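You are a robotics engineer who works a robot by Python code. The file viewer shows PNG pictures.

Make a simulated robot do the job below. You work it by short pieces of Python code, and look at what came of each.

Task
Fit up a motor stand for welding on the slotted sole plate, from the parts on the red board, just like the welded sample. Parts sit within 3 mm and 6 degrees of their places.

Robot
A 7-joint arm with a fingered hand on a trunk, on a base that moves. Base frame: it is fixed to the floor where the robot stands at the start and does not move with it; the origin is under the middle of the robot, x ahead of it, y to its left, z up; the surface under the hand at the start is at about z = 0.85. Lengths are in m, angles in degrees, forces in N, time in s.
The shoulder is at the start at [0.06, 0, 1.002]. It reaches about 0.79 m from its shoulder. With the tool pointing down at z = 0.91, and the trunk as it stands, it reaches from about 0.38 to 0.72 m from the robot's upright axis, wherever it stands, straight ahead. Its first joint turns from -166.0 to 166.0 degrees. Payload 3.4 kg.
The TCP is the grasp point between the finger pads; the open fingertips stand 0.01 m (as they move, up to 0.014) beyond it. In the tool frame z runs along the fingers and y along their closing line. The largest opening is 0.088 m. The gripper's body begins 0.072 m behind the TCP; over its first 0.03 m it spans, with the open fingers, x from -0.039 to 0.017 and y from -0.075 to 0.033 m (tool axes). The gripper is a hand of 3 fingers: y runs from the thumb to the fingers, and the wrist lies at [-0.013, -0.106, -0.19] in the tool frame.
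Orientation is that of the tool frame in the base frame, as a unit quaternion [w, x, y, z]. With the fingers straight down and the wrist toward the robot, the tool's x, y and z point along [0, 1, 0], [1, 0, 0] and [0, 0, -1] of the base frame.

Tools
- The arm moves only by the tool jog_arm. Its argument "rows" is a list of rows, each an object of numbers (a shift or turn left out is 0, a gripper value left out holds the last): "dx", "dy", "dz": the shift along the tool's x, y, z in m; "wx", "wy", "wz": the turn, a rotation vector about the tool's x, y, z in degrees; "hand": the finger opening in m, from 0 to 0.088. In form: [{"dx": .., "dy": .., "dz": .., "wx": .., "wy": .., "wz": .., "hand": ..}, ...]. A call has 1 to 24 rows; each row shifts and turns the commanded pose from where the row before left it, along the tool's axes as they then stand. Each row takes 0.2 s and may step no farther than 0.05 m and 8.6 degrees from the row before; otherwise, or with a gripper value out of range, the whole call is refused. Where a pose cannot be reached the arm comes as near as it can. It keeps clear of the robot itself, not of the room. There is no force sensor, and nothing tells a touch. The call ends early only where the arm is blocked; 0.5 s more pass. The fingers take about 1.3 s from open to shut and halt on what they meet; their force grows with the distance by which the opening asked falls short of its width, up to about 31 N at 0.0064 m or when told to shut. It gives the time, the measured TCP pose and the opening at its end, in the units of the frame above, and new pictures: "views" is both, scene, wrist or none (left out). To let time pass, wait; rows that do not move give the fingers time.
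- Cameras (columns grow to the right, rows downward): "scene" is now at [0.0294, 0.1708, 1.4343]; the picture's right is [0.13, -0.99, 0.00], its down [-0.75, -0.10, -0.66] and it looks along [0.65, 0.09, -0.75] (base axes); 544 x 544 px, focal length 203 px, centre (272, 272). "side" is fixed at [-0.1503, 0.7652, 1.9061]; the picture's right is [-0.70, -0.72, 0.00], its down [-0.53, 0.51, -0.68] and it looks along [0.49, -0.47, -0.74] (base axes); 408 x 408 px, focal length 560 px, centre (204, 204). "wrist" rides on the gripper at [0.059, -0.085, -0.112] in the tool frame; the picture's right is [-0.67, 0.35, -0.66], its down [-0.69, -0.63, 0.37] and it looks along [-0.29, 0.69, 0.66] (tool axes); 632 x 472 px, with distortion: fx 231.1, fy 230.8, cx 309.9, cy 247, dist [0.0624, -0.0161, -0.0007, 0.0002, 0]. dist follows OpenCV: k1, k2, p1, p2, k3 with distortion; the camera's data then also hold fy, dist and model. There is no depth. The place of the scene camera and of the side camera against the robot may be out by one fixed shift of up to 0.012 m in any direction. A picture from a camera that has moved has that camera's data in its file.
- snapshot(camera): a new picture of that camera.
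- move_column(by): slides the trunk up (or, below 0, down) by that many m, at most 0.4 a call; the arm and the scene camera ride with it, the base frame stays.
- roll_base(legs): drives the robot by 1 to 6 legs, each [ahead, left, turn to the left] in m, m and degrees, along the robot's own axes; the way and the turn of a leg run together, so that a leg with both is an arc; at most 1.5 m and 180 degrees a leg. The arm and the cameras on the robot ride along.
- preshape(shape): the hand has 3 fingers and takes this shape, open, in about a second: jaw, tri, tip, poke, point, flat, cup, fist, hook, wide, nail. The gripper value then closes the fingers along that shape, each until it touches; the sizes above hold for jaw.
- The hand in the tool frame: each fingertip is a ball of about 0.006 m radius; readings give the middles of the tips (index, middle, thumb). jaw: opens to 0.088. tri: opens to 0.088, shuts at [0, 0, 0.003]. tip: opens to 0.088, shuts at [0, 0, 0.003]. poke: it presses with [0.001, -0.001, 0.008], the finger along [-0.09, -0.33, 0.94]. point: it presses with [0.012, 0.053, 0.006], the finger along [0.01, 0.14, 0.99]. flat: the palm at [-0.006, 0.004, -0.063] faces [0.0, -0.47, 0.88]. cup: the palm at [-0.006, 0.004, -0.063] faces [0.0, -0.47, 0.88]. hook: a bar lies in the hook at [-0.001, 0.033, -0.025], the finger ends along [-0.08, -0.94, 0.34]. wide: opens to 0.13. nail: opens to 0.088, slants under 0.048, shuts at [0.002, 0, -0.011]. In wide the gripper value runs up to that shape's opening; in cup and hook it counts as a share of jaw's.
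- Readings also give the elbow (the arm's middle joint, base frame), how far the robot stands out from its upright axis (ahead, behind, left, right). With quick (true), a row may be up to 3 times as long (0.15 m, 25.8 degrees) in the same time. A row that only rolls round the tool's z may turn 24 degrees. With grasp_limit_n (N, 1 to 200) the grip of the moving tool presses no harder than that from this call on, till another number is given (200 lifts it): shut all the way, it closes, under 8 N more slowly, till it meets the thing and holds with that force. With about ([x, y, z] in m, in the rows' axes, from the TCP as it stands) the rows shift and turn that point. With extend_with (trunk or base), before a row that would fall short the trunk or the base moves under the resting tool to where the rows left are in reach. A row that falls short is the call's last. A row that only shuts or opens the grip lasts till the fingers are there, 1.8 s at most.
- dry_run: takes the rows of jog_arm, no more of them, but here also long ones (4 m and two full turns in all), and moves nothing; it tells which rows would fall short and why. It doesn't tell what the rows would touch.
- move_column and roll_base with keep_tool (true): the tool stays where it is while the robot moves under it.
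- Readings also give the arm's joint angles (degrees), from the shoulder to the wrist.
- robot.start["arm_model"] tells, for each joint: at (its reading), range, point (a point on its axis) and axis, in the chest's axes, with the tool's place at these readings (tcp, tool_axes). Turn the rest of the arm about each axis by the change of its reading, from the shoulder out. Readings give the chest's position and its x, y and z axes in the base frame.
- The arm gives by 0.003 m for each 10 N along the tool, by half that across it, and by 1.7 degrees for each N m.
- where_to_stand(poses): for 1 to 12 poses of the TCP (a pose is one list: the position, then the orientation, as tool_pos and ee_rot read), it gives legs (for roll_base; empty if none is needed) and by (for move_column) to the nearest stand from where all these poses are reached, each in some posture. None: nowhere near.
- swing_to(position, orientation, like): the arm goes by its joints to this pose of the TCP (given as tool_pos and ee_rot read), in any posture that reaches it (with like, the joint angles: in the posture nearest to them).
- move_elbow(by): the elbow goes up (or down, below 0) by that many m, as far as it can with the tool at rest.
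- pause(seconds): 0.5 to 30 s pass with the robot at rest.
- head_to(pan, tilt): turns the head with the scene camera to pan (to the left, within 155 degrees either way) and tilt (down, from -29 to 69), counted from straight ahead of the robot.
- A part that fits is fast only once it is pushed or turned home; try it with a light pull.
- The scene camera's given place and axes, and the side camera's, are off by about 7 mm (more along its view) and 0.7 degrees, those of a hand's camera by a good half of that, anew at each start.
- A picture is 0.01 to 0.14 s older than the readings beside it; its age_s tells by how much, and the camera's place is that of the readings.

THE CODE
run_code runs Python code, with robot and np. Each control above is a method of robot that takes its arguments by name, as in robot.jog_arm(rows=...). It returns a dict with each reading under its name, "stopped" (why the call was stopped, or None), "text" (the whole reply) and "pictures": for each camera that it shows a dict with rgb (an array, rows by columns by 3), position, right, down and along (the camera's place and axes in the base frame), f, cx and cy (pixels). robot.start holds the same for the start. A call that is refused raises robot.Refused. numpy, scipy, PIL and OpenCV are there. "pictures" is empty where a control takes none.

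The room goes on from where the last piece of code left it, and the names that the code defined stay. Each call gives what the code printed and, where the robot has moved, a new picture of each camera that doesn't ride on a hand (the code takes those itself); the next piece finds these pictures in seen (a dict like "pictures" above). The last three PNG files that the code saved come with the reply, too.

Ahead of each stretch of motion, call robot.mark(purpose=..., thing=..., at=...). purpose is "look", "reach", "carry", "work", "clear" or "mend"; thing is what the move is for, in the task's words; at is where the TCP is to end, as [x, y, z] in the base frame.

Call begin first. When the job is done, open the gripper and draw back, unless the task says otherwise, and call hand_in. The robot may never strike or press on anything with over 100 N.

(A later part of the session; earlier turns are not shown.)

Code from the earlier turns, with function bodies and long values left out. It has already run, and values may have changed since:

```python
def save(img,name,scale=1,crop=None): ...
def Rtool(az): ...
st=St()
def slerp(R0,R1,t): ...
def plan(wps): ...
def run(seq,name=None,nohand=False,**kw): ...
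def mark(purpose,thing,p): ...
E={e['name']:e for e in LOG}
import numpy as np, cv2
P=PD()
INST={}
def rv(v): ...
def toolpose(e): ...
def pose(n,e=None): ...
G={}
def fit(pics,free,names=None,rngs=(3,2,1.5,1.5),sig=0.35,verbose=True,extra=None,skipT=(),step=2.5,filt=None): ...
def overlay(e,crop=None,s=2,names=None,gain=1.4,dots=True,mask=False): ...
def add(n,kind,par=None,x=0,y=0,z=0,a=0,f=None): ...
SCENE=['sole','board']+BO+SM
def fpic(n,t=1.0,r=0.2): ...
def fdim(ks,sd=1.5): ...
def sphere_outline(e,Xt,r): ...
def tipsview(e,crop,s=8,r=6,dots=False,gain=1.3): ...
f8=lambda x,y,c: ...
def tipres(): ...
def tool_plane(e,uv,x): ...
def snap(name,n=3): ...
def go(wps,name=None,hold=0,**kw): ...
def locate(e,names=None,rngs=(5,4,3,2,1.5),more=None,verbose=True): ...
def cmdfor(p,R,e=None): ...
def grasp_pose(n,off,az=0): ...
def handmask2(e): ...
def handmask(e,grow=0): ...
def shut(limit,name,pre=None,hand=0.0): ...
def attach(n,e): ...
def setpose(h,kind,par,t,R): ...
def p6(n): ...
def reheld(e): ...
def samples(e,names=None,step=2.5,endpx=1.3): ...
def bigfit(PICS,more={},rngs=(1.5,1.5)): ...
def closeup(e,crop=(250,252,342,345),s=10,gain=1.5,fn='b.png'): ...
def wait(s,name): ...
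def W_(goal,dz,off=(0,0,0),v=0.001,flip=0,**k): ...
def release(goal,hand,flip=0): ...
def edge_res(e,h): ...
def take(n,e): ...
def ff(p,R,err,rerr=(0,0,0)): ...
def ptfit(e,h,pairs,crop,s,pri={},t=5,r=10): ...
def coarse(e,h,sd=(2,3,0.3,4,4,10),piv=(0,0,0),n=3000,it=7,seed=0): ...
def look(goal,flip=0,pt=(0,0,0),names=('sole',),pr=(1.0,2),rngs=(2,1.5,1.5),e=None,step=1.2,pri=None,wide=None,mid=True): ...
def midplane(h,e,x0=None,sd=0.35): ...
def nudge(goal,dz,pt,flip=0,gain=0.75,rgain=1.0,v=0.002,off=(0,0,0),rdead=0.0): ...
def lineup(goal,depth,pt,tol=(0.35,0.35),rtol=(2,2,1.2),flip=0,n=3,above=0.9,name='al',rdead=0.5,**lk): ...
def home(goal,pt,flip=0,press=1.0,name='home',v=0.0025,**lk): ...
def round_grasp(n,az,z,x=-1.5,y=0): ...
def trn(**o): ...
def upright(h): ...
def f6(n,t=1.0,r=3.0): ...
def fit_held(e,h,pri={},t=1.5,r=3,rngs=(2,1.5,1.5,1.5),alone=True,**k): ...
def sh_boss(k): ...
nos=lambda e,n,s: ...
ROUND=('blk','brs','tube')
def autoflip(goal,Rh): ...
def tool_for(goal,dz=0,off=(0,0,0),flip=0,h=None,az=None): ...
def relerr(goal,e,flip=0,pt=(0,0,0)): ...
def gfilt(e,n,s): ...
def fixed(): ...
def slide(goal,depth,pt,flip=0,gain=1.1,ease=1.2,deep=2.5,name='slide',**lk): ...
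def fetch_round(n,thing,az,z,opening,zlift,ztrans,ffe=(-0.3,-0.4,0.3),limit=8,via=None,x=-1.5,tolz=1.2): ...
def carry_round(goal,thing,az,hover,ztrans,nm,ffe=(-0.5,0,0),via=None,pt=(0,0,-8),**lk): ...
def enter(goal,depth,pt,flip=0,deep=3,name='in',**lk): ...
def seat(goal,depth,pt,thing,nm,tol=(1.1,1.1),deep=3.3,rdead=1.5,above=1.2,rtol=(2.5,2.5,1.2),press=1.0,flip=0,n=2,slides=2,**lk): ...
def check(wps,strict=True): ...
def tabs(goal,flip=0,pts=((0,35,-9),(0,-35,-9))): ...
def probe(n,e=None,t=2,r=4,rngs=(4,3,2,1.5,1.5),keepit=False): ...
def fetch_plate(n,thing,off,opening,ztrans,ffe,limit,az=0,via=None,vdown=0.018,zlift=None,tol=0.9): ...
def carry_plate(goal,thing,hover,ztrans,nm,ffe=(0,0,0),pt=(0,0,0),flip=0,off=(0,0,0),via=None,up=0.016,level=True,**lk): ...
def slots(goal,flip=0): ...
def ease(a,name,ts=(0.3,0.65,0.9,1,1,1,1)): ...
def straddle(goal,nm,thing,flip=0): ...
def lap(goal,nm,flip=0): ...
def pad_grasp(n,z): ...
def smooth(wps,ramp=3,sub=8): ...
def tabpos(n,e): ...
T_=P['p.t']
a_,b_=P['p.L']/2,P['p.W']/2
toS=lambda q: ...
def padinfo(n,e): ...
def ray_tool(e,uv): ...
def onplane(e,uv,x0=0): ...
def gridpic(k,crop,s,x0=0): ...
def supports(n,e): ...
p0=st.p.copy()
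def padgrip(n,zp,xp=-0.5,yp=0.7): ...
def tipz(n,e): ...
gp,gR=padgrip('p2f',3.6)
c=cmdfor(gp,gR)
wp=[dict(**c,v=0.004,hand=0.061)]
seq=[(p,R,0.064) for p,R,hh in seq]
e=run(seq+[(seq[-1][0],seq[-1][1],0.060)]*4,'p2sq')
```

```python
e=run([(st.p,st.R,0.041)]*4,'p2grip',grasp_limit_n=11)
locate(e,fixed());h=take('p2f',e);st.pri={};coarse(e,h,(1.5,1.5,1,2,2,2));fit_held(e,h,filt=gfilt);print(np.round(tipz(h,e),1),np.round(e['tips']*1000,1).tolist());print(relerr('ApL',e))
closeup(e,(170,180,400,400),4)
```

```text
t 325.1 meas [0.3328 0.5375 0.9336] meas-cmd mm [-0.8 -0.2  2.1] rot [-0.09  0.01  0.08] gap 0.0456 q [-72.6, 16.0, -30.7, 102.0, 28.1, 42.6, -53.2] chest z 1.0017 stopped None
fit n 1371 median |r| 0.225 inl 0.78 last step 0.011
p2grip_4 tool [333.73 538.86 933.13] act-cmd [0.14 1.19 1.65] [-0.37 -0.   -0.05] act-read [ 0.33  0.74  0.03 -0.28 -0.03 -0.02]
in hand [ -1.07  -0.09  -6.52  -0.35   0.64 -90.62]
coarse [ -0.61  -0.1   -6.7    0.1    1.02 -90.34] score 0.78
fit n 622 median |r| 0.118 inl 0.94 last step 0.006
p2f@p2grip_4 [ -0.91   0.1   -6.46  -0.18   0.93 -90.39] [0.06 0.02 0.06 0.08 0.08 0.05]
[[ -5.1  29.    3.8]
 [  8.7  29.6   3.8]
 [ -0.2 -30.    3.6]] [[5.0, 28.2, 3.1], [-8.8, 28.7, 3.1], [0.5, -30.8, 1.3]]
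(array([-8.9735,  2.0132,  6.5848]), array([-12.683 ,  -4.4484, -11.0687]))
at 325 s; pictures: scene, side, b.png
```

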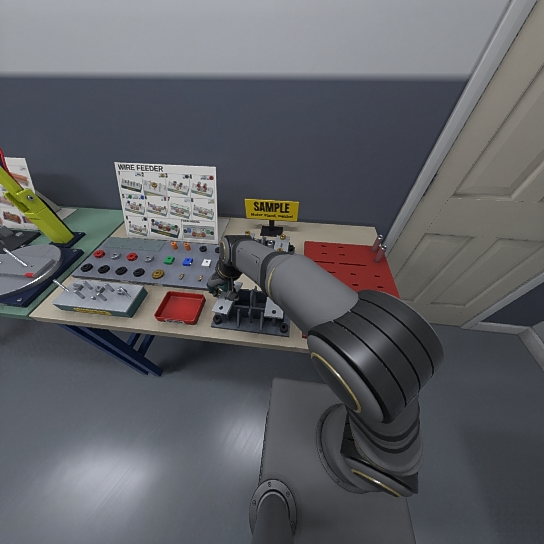

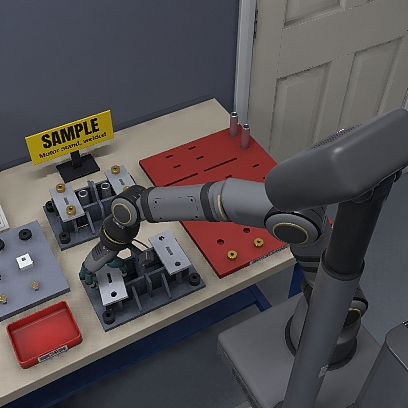

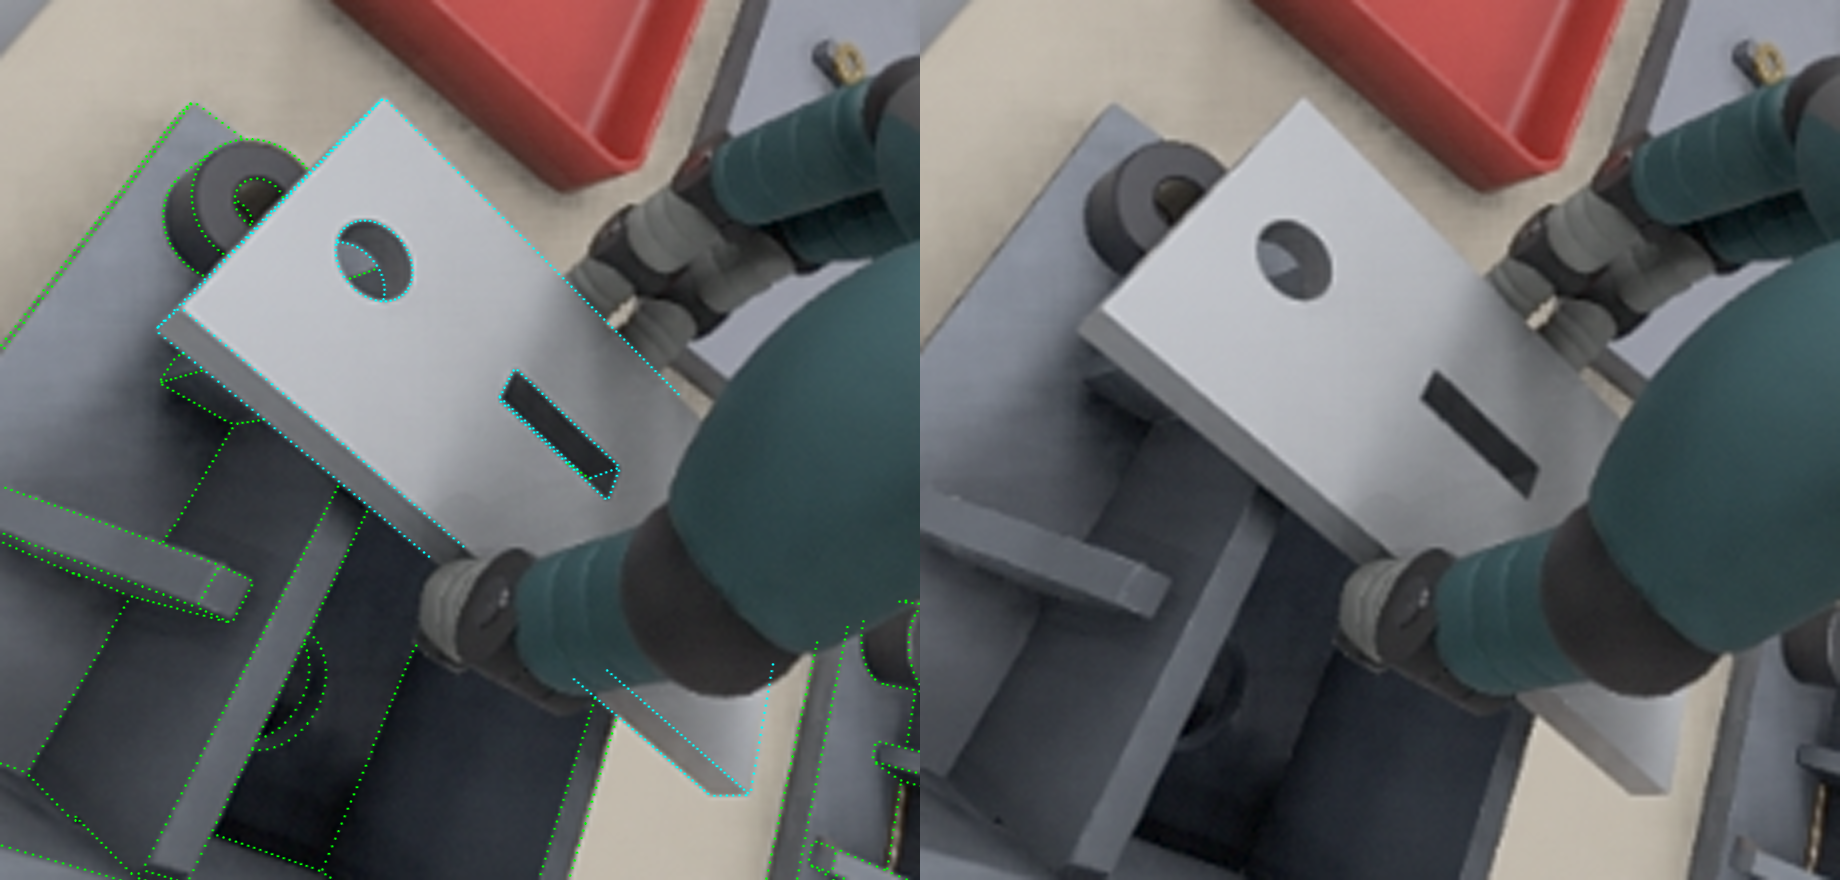

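```python
WW=dict(names=fixed(),wide=(1.0,1.0,1.0,4,3,3),step=1.0,rngs=(2,1.5,1.5));W0=dict(WW);W0.pop('wide')
c=cmdfor(*tool_for('ApL',14))
wp=[dict(p=st.p+[0,0.001,0.008],v=0.003,r=0.002),dict(**c,v=0.004)];check(wp)
p0,R0=st.p.copy(),st.R.copy();p1_=wp[0]['p']
seq=[(p0+(p1_-p0)*s,R0,st.hand) for s in(0.25,0.6,0.9)]+[(p1_+(c['p']-p1_)*s,slerp(R0,c['R'],s),st.hand) for s in(0.12,0.33,0.56,0.78,0.93,1,1,1,1)]
mark('mend','top pad',tool_for('ApL')[0]/1000)
e=run(seq,'p2hov');d,w=look('ApL',**WW);print(np.round(tipz(st.held,e),1))
closeup(e,(170,180,400,400),4)
```

```text
6 rows: every row is in reach
t 327.6 meas [0.3423 0.5354 0.9397] meas-cmd mm [-0.4  1.3  0.5] rot [0.02 0.33 0.08] gap 0.0459 q [-57.6, 16.3, -24.3, 103.3, 51.9, 50.0, -84.9] chest z 1.0017 stopped None
p2hov_4 tool [342.67 535.65 939.77] act-cmd [-0.04  1.54  0.53] [-0.35  0.29 -0.03] med 0.26
coarse [ -0.63   0.16  -7.46  -1.65   0.95 -90.36] score 0.80
fit n 755 median |r| 0.097 inl 0.94 last step 0.006
in hand [ -1.12   0.15  -6.96  -1.5    0.93 -90.08] sd [0.05 0.02 0.06 0.07 0.07 0.04]  | off [-0.27  0.15 12.37] rot [ 0.03 -1.03  0.32]
[[ -6.2  28.5   4.5]
 [  9.   29.8   4.1]
 [ -0.2 -29.7   4.1]]
at 328 s; pictures: scene, side, b.png
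```

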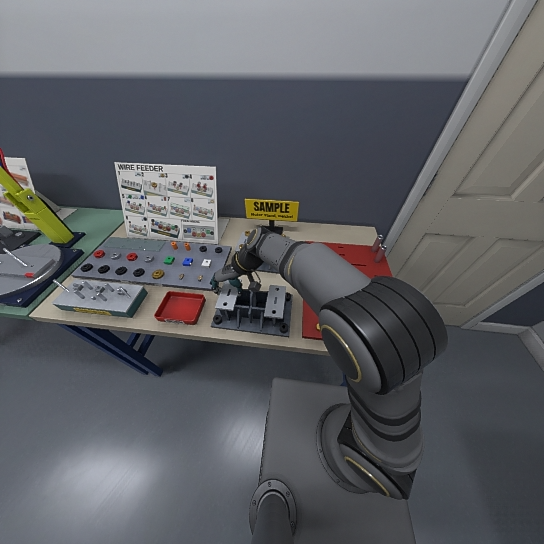

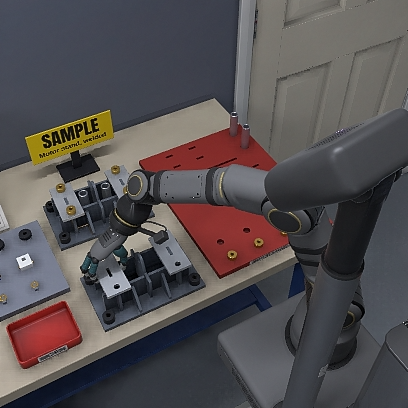

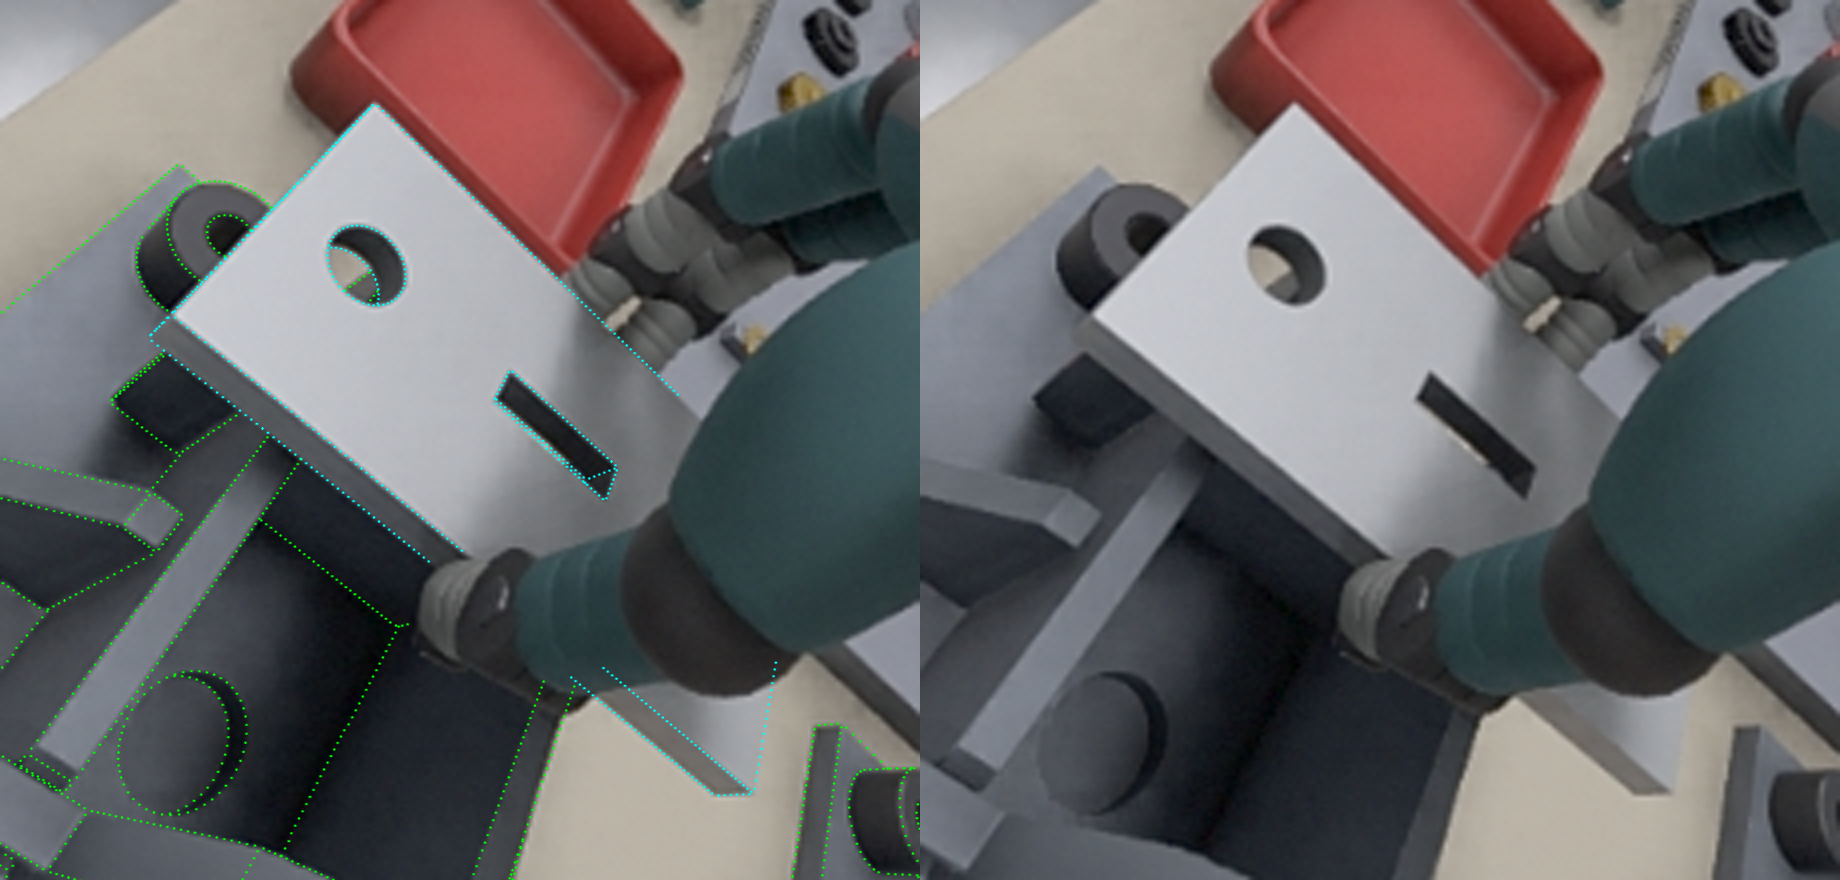

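```python
mark('work','top pad',tool_for('ApL')[0]/1000)
d,w=enter('ApL',7.8,(0,0,0),0,deep=3.6,name='p2in',**W0)
if d[2]<6.6 and np.abs(w).max()<4: d,w=home('ApL',(0,0,0),0,press=1.0,name='p2home',**W0)
print(np.round(tipz(st.held,st.e),1))
closeup(st.e,(170,180,400,400),4)
```

```text
t 329.5 meas [0.3417 0.534  0.9327] meas-cmd mm [-1.2  0.   1.3] rot [0.02 0.33 0.08] gap 0.0459 q [-57.3, 16.8, -23.8, 104.1, 52.9, 49.1, -86.2] chest z 1.0017 stopped None
p2in tool [342.02 535.43 932.06] act-cmd [-0.88  1.43  0.69] [-0.37  0.3  -0.08] med 0.26
fit n 722 median |r| 0.091 inl 0.98 last step 0.002
in hand [ -1.15  -0.02  -6.93  -1.99   0.98 -90.  ] sd [0.05 0.02 0.06 0.07 0.07 0.04]  | off [-0.75 -0.11  4.69] rot [-0.05 -1.5   0.35]
t 330.6 meas [0.3414 0.5342 0.9273] meas-cmd mm [-1.9  0.1  1.6] rot [0.02 0.33 0.08] gap 0.0459 q [-56.9, 17.4, -23.5, 104.3, 53.7, 48.7, -87.1] chest z 1.0017 stopped None
p2home tool [342.8  535.37 927.05] act-cmd [-0.48  1.32  1.38] [-0.4   0.28 -0.06] med 0.27
fit n 706 median |r| 0.107 inl 0.96 last step 0.008
in hand [ -1.04   0.2   -7.05  -0.85   0.83 -90.17] sd [0.05 0.02 0.06 0.07 0.07 0.04]  | off [-0.18 -0.06 -0.43] rot [ 0.08 -0.38  0.21]
[[ -5.   28.6   4.4]
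 [  9.   29.7   4.2]
 [ -0.9 -29.7   4.2]]
at 331 s; pictures: scene, side, b.png
```

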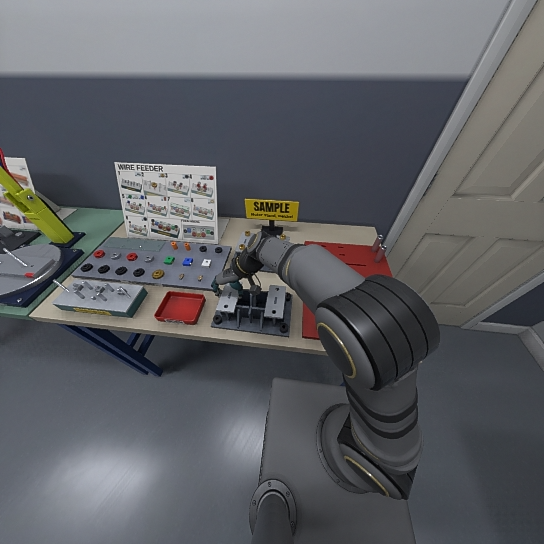

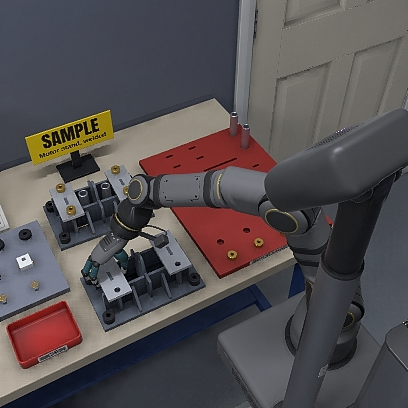

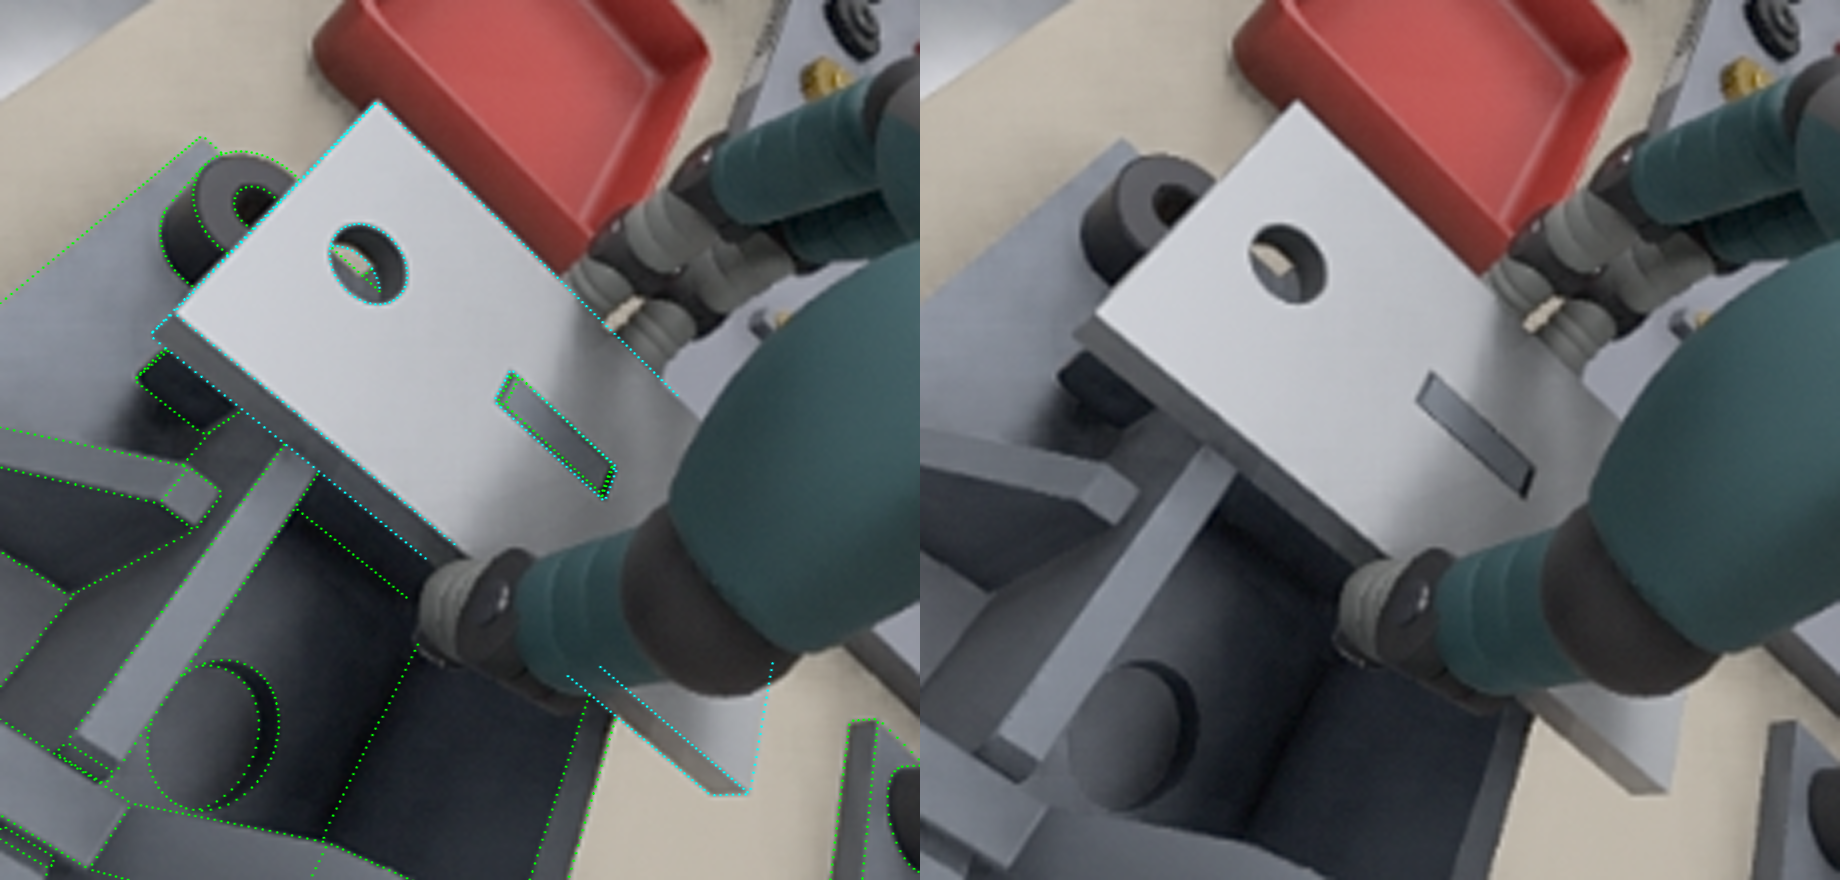

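```python
for n in ['t1','t2','AtL','AtR','AbrFL','AbrNL','AbrFR','AbrNR','br1','br2','br3','br4']: print(n,INST[n][0],np.round(pose(n)[0],1))
print({k:round(v,2) for k,v in P.items() if k.split('.')[0] in('tu','tube','br','bk','b','t')},ROUND)
for tn,gn,az in [('t2','AtL',0),('t1','AtR',-10),('t1','AtR',0)]:
    gp,gR=round_grasp(tn,az,78);g=pose(gn)[0]/1000
    check([dict(p=[st.p[0],st.p[1],0.99]),dict(p=[gp[0]/1000,gp[1]/1000,0.965],R=gR),dict(p=gp/1000),dict(p=gp/1000+[0,0,0.03]),dict(p=[0.45,0.3,1.04],az=0),dict(p=[g[0],g[1],1.04]),dict(p=g+[0,0,0.078])],strict=False)
save(overlay(E['r1grip'],crop=(400,320,540,440),s=8),'a.png')
```

```text
t1 tube [667.1  27.3 854.3]
t2 tube [607.   27.3 854.3]
AtL tube [342.  492.6 852.4]
AtR tube [341.1 436.5 852.4]
AbrFL brs [382.7 533.8 928.3]
AbrNL brs [302.7 535.1 928.3]
AbrFR brs [380.5 394.  928.3]
AbrNR brs [300.4 395.3 928.3]
br1 brs [296.7 257.6 866.1]
br2 brs [297.4 183.9 866.1]
br3 brs [296.6 110.9 866.1]
br4 brs [297.1  38.7 866.1]
{'t': 6.0, 'tu.h': 81.8, 'tu.d': 22.17, 'tu.di': 15.24, 'bk.h': 17.38, 'bk.d': 25.76, 'bk.di': 9.94, 'bk.sh': 8, 'bk.sd': 16, 'br.h': 11.33, 'br.d': 21.55, 'br.di': 8.45, 'br.sh': 7, 'br.sd': 12, 'tu.in': 11.82, 'bk.z0': 0.86, 'br.z0': 0.53} ('blk', 'brs', 'tube')
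31 rows: every row is in reach
31 rows: every row is in reach
31 rows: every row is in reach
at 331 s; pictures: scene, side, a.png
```

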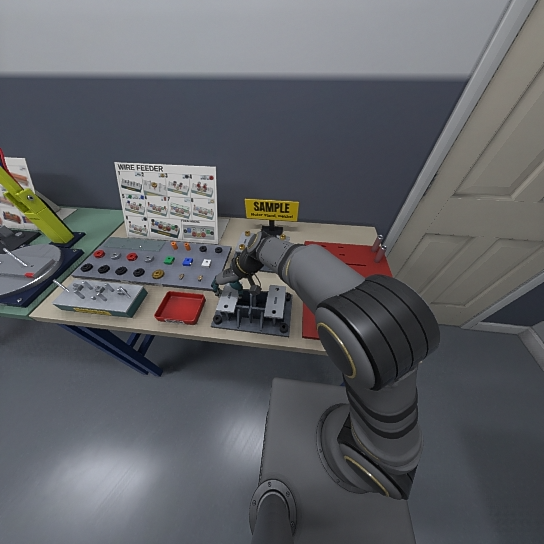

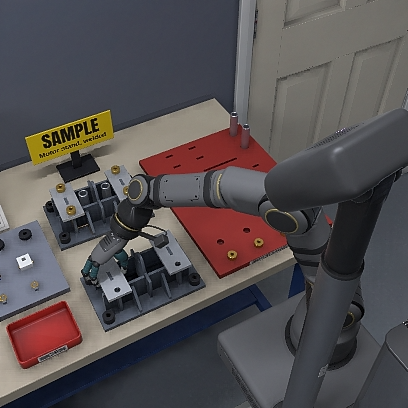

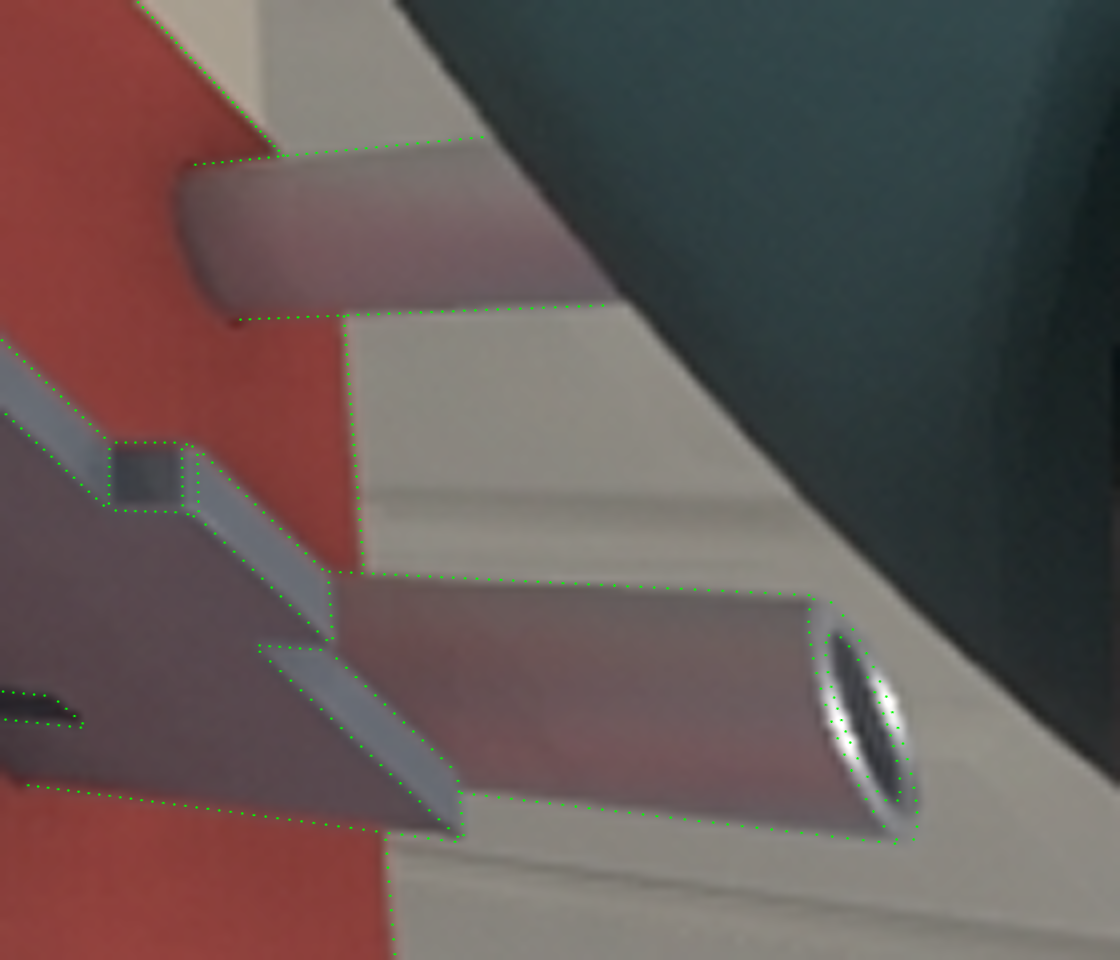

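```python
mark('clear','top pad',[st.p[0],st.p[1],0.985])
release('ApL',0.059)
e=fetch_round('t2','tube',0,78,0.038,0.995,0.972,ffe=(-0.8,0.2,1.8),limit=9)
closeup(e,(220,220,380,380),5)
```

```text
t 332.0 meas [0.3433 0.5355 0.9261] meas-cmd mm [0.  1.5 0.4] rot [0.02 0.33 0.08] gap 0.0589 q [-56.9, 17.5, -23.5, 104.4, 53.8, 48.6, -87.2] chest z 1.0017 stopped None
18 rows: every row is in reach
t 337.0 meas [0.6068 0.0288 0.9317] meas-cmd mm [-0.9  0.2  1.2] rot [ 0.09 -0.07 -0.11] gap 0.0382 q [-7.2, 46.4, -47.4, 70.0, 62.1, 50.2, -51.6] chest z 1.0016 stopped None
fit n 235 median |r| 0.066 inl 0.87 last step 0.043
t2pre tool [607.13  29.57 932.86] act-cmd [-0.62  0.95  2.39] [ 0.1   0.09 -0.13] act-read [-0.63  0.12  0.49  0.05  0.1   0.04]
to go [-0.31 -0.67 -0.59]
t 338.8 meas [0.6067 0.0292 0.9316] meas-cmd mm [-1.   0.6  1.1] rot [ 0.07  0.09 -0.11] gap 0.0161 q [-7.2, 46.3, -47.4, 70.1, 62.0, 50.2, -51.6] chest z 1.0016 stopped None
fit n 143 median |r| 0.051 inl 0.99 last step 0.036
t2grip tool [606.75  30.04 932.57] act-cmd [-1.    1.43  2.1 ] [-0.06  0.18 -0.27] act-read [-0.9   0.25  0.32 -0.1   0.1  -0.11]
in hand [  0.32  -2.56 -78.3    0.06  -0.18   0.24]
fit n 180 median |r| 0.185 inl 0.74 last step 0.223
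t2@t2grip [  2.61  -4.33 -78.14  -0.13  -1.08   0.24] [0.24 0.18 0.2  0.12 0.18 0.  ]
[[ 0.0052  0.0116  0.0028]
 [-0.0087  0.0148  0.0032]
 [-0.0002 -0.0138  0.0017]]
at 339 s; pictures: scene, side, b.png
```

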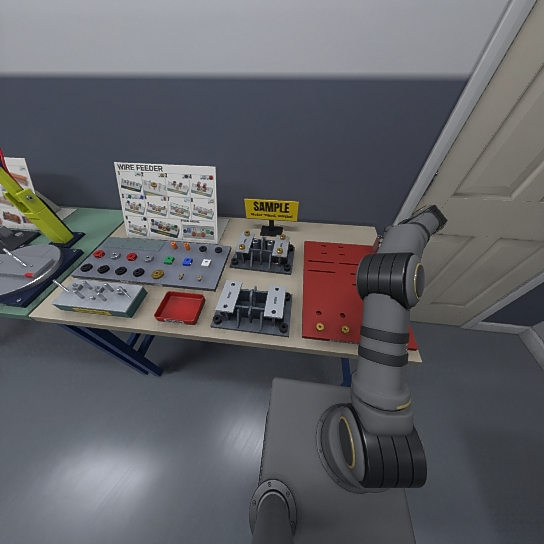

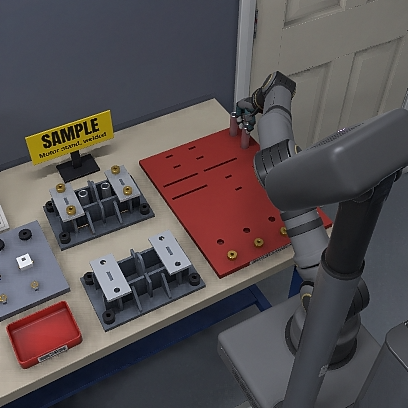

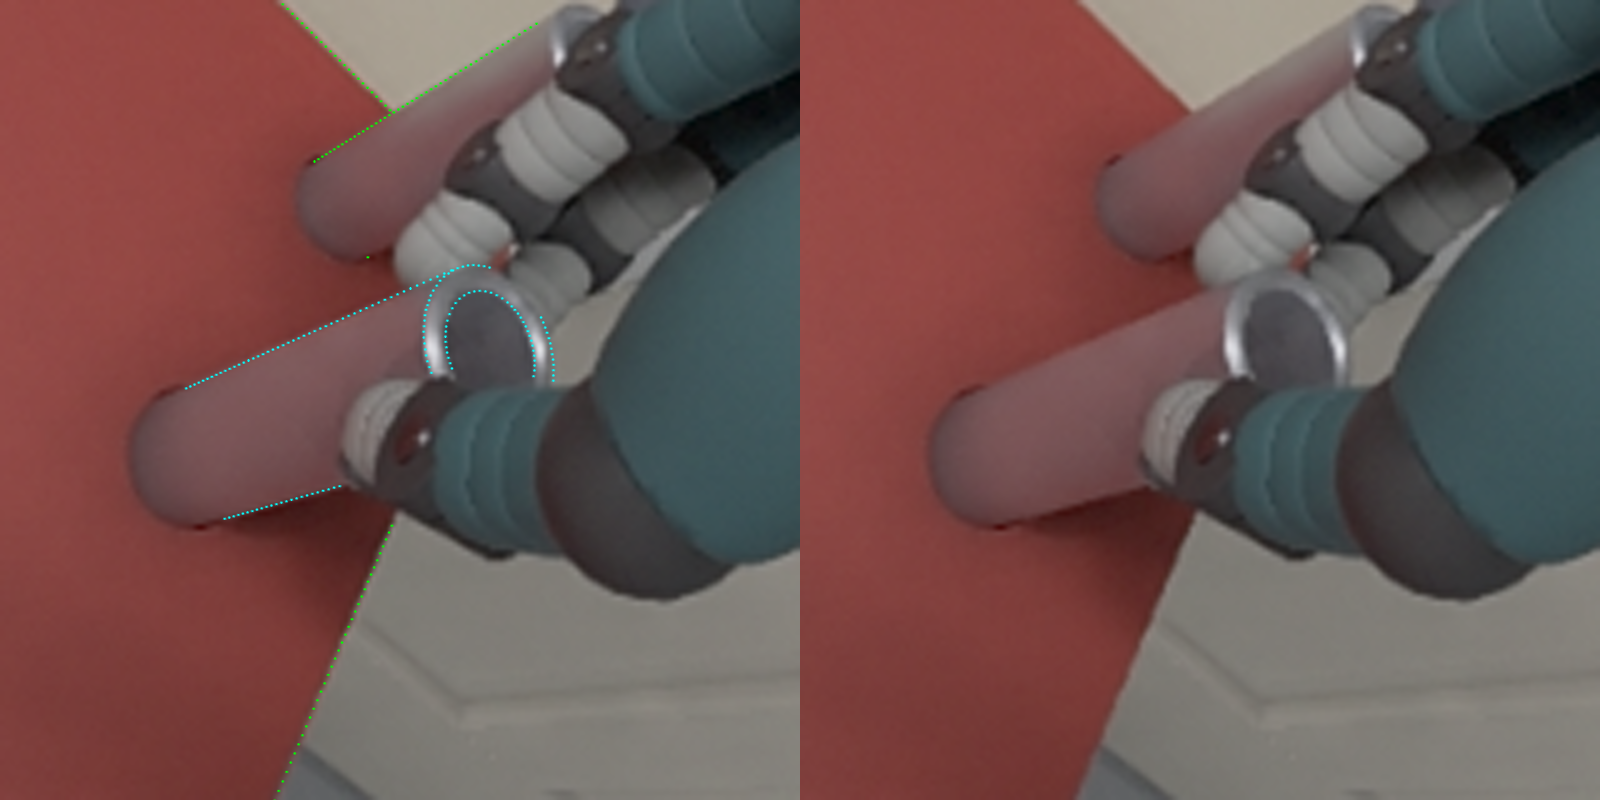

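```python
h=st.held
for k,v in zip(('x','y','z','rx','ry'),(-0.5,-2.4,-78.4,0,0)): P[h+'.'+k]=v
st.pri={'z':(-78.5,0.3)}
def carry_tube(goal,nm,ztrans,hover=76,az=0,ffe=(-1.0,1.5,1.5)):
    c=ff(*tool_for(goal,hover,az=az),ffe);c['R']=Rtool(az);mid=st.p*0.45+c['p']*0.55
    wp=[dict(p=st.p+[0,0,0.016],v=0.007),dict(p=st.p+[0,0,0.04],v=0.02,r=0.015),dict(p=[mid[0],mid[1],ztrans],R=slerp(st.R,c['R'],0.55),v=0.04,r=0.05),dict(p=[c['p'][0],c['p'][1],ztrans],R=c['R'],v=0.035,r=0.01),dict(**c,v=0.010)]
    check(wp);seq=smooth(wp,ramp=2);print(len(seq));mark('carry','tube',tool_for(goal,az=az)[0]/1000)
    return run(seq+[seq[-1]]*max(0,min(4,24-len(seq))),nm+'hov')
e=carry_tube('AtR','t2',1.022)
WW=dict(names=fixed(),wide=(1.5,1.5,0.3,3,3,0.01),step=0.8,rngs=(2,1.5,1.5));W0=dict(WW);W0.pop('wide')
d,w=look('AtR',**WW);print(np.round(e['tips']*1000,1).tolist())
save(overlay(e,s=2),'a.png');closeup(e,(210,240,360,360),6)
```

```text
18 rows: every row is in reach
20
t 345.3 meas [0.3417 0.4388 1.0059] meas-cmd mm [-1.   1.4  0.6] rot [ 0.09 -0.07 -0.11] gap 0.0153 q [-39.1, -8.1, 10.1, 116.9, -34.2, 50.5, 66.7] chest z 1.0019 stopped None
t2hov tool [ 342.1   439.07 1006.  ] act-cmd [-0.53  1.65  0.74] [-0.11  0.03 -0.24] med 0.23
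coarse [ -0.15  -2.83 -78.46   1.14  -0.5    0.24] score 0.44
fit n 303 median |r| 0.171 inl 0.78 last step 0.116
in hand [ -0.58  -2.63 -78.46   1.5    0.46   0.24] sd [0.09 0.08 0.19 0.06 0.09 0.  ]  | off [ 0.34 -0.23 75.19] rot [ 1.39  0.51 -0.  ]
[[5.2, 11.6, 2.8], [-8.7, 14.8, 3.2], [-0.1, -14.8, 1.9]]
at 345 s; pictures: scene, side, a.png, b.png
```

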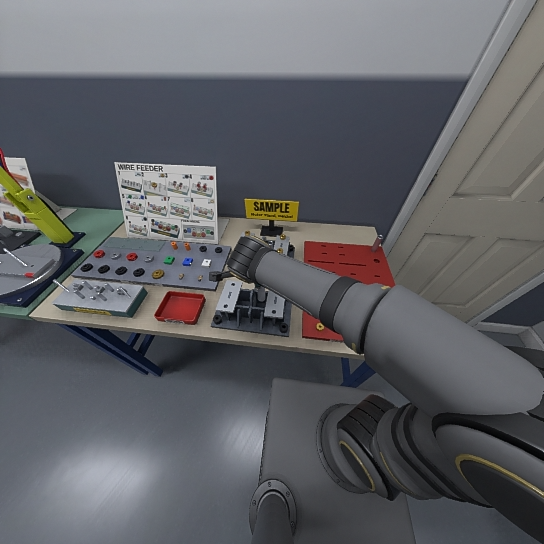

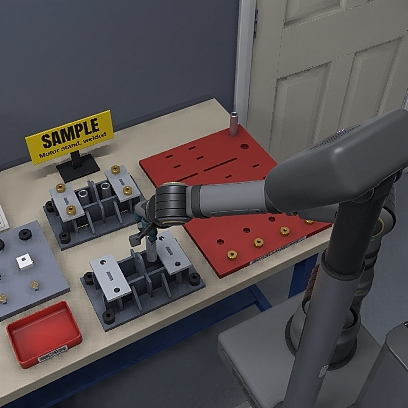

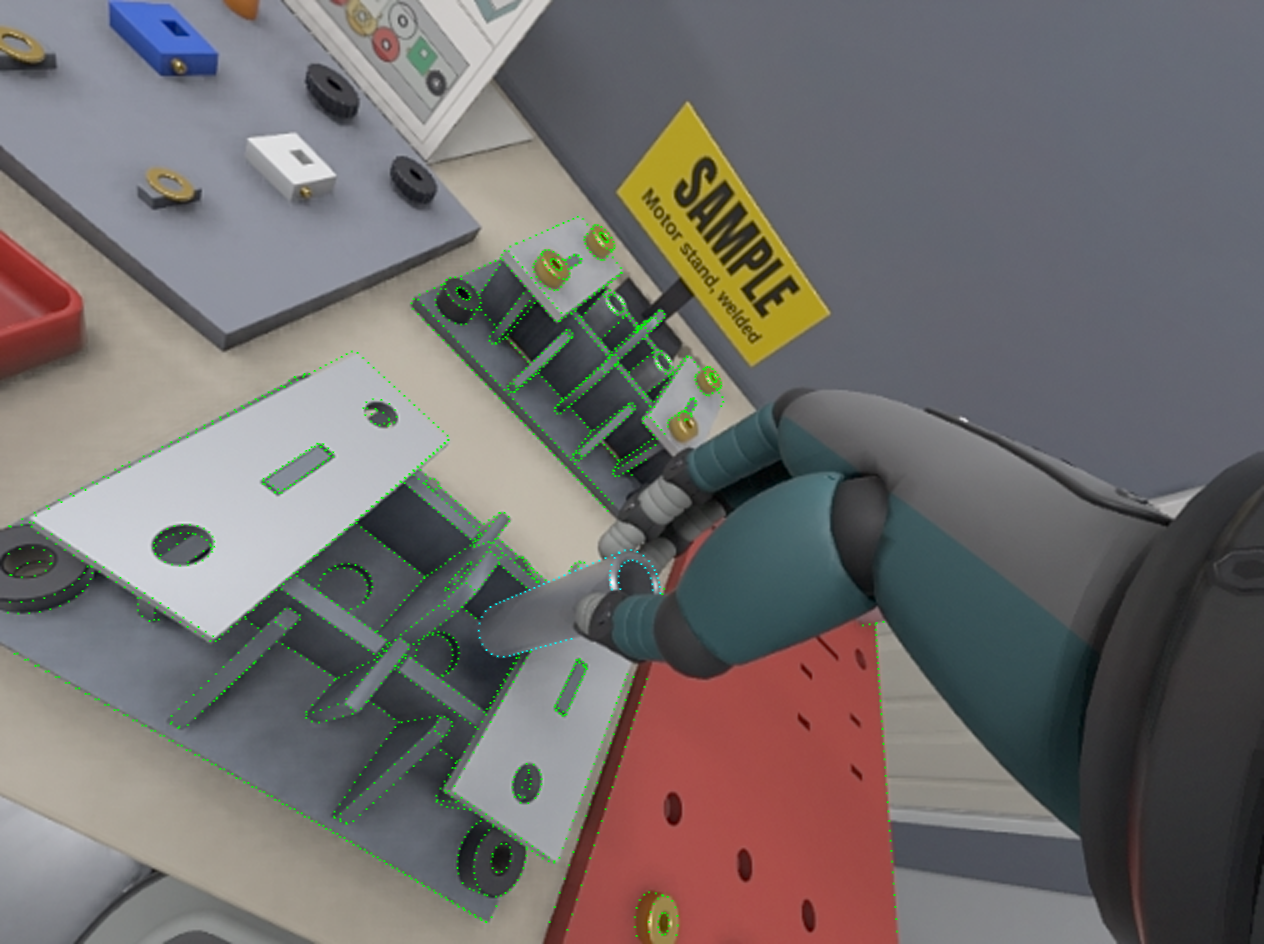

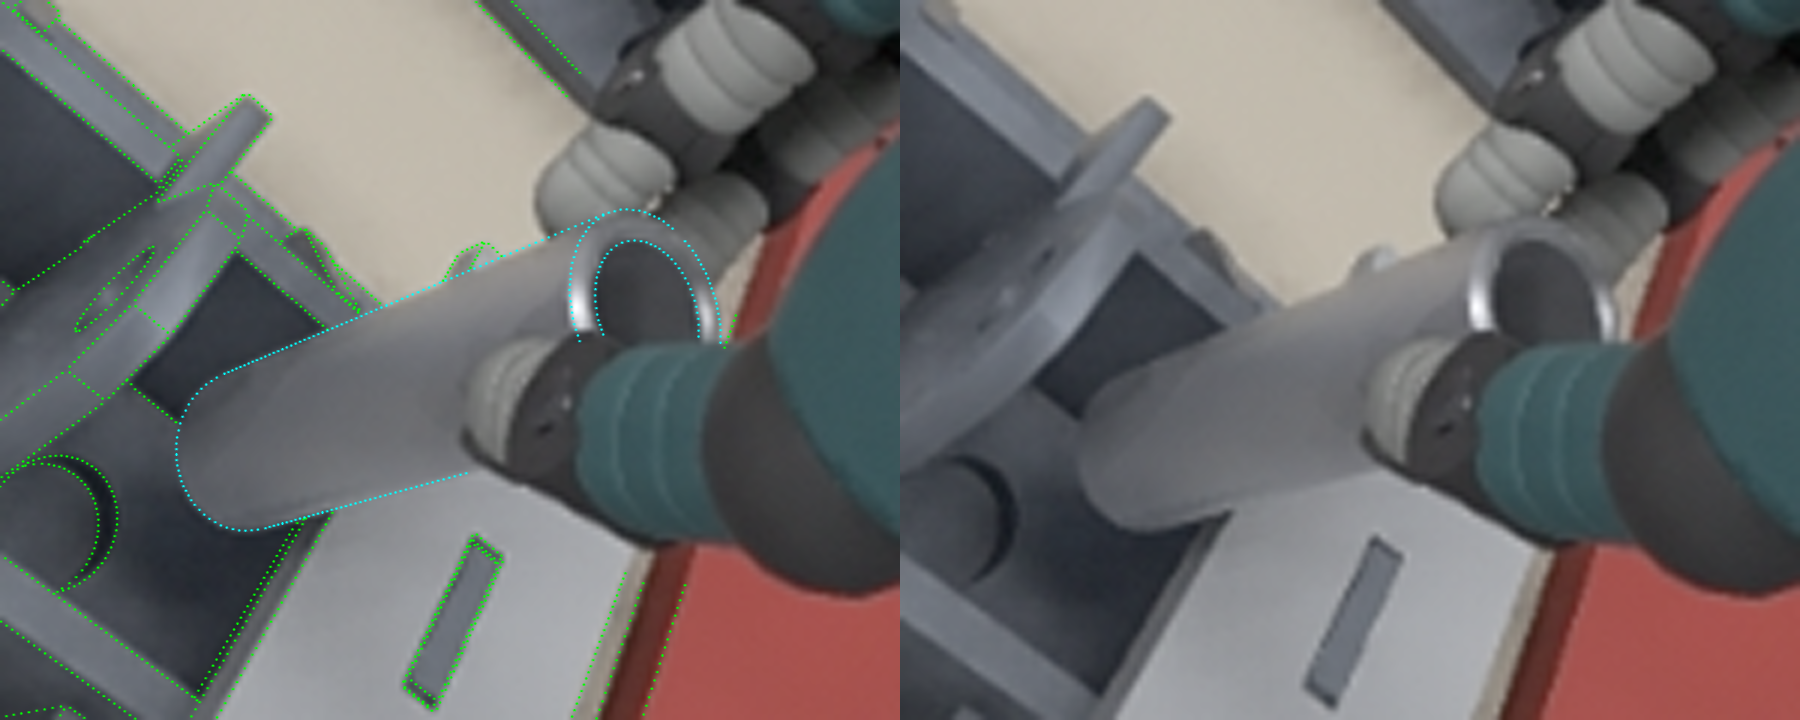

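```python
def keepheld(e=None):
    e=e or st.e;h=reheld(e);locate(e,fixed(),verbose=False);print(e['name'],'tool',np.round(toolpose(e)[0],2),'act-cmd',np.round(e['err'][0],2),np.round(e['err'][1],2),'med %.2f'%np.median(np.abs(G['res'][1])))
a=nudge('AtR',10.5,(0,0,0),0,gain=0.8,rgain=0.9,rdead=0.3,off=(0.25,-0.2,0))
up=dict(p=a['p']+[0,0,0.05],R=a['R'],v=0.008);seq=smooth([up,dict(p=a['p'],R=a['R'],v=0.012)],ramp=1)
e=run(seq+[seq[-1]]*4,'t2low')
keepheld();print('rigid',np.round(relerr('AtR',e),2))
st.pri={k:(P[st.held+'.'+k],s) for k,s in(('z',0.15),)}
d,w=look('AtR',pr=(0.4,0.4),**W0)
save(overlay(e,s=2),'a.png');closeup(e,(210,240,360,360),6)
```

```text
t 347.8 meas [0.3408 0.44   0.9419] meas-cmd mm [-1.1  0.8  1.4] rot [-0.35  0.23 -0.28] gap 0.0146 q [-38.5, -2.4, 12.4, 123.6, -43.8, 43.2, 79.1] chest z 1.0019 stopped None
t2low tool [340.98 440.89 941.86] act-cmd [-0.98  1.72  1.37] [-0.28  0.29 -0.29] med 0.27
rigid [[-0.53 -0.38 11.14]
 [-0.04  0.31  0.  ]]
t2low tool [340.98 440.89 941.86] act-cmd [-0.98  1.72  1.37] [-0.28  0.29 -0.29] med 0.27
fit n 218 median |r| 0.141 inl 0.86 last step 0.013
in hand [ -1.59  -3.65 -78.26   0.43   1.13   0.24] sd [0.2  0.15 0.13 0.11 0.16 0.  ]  | off [-1.53 -1.4  11.36] rot [-1.12  0.96 -0.  ]
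at 348 s; pictures: scene, side, a.png, b.png
```

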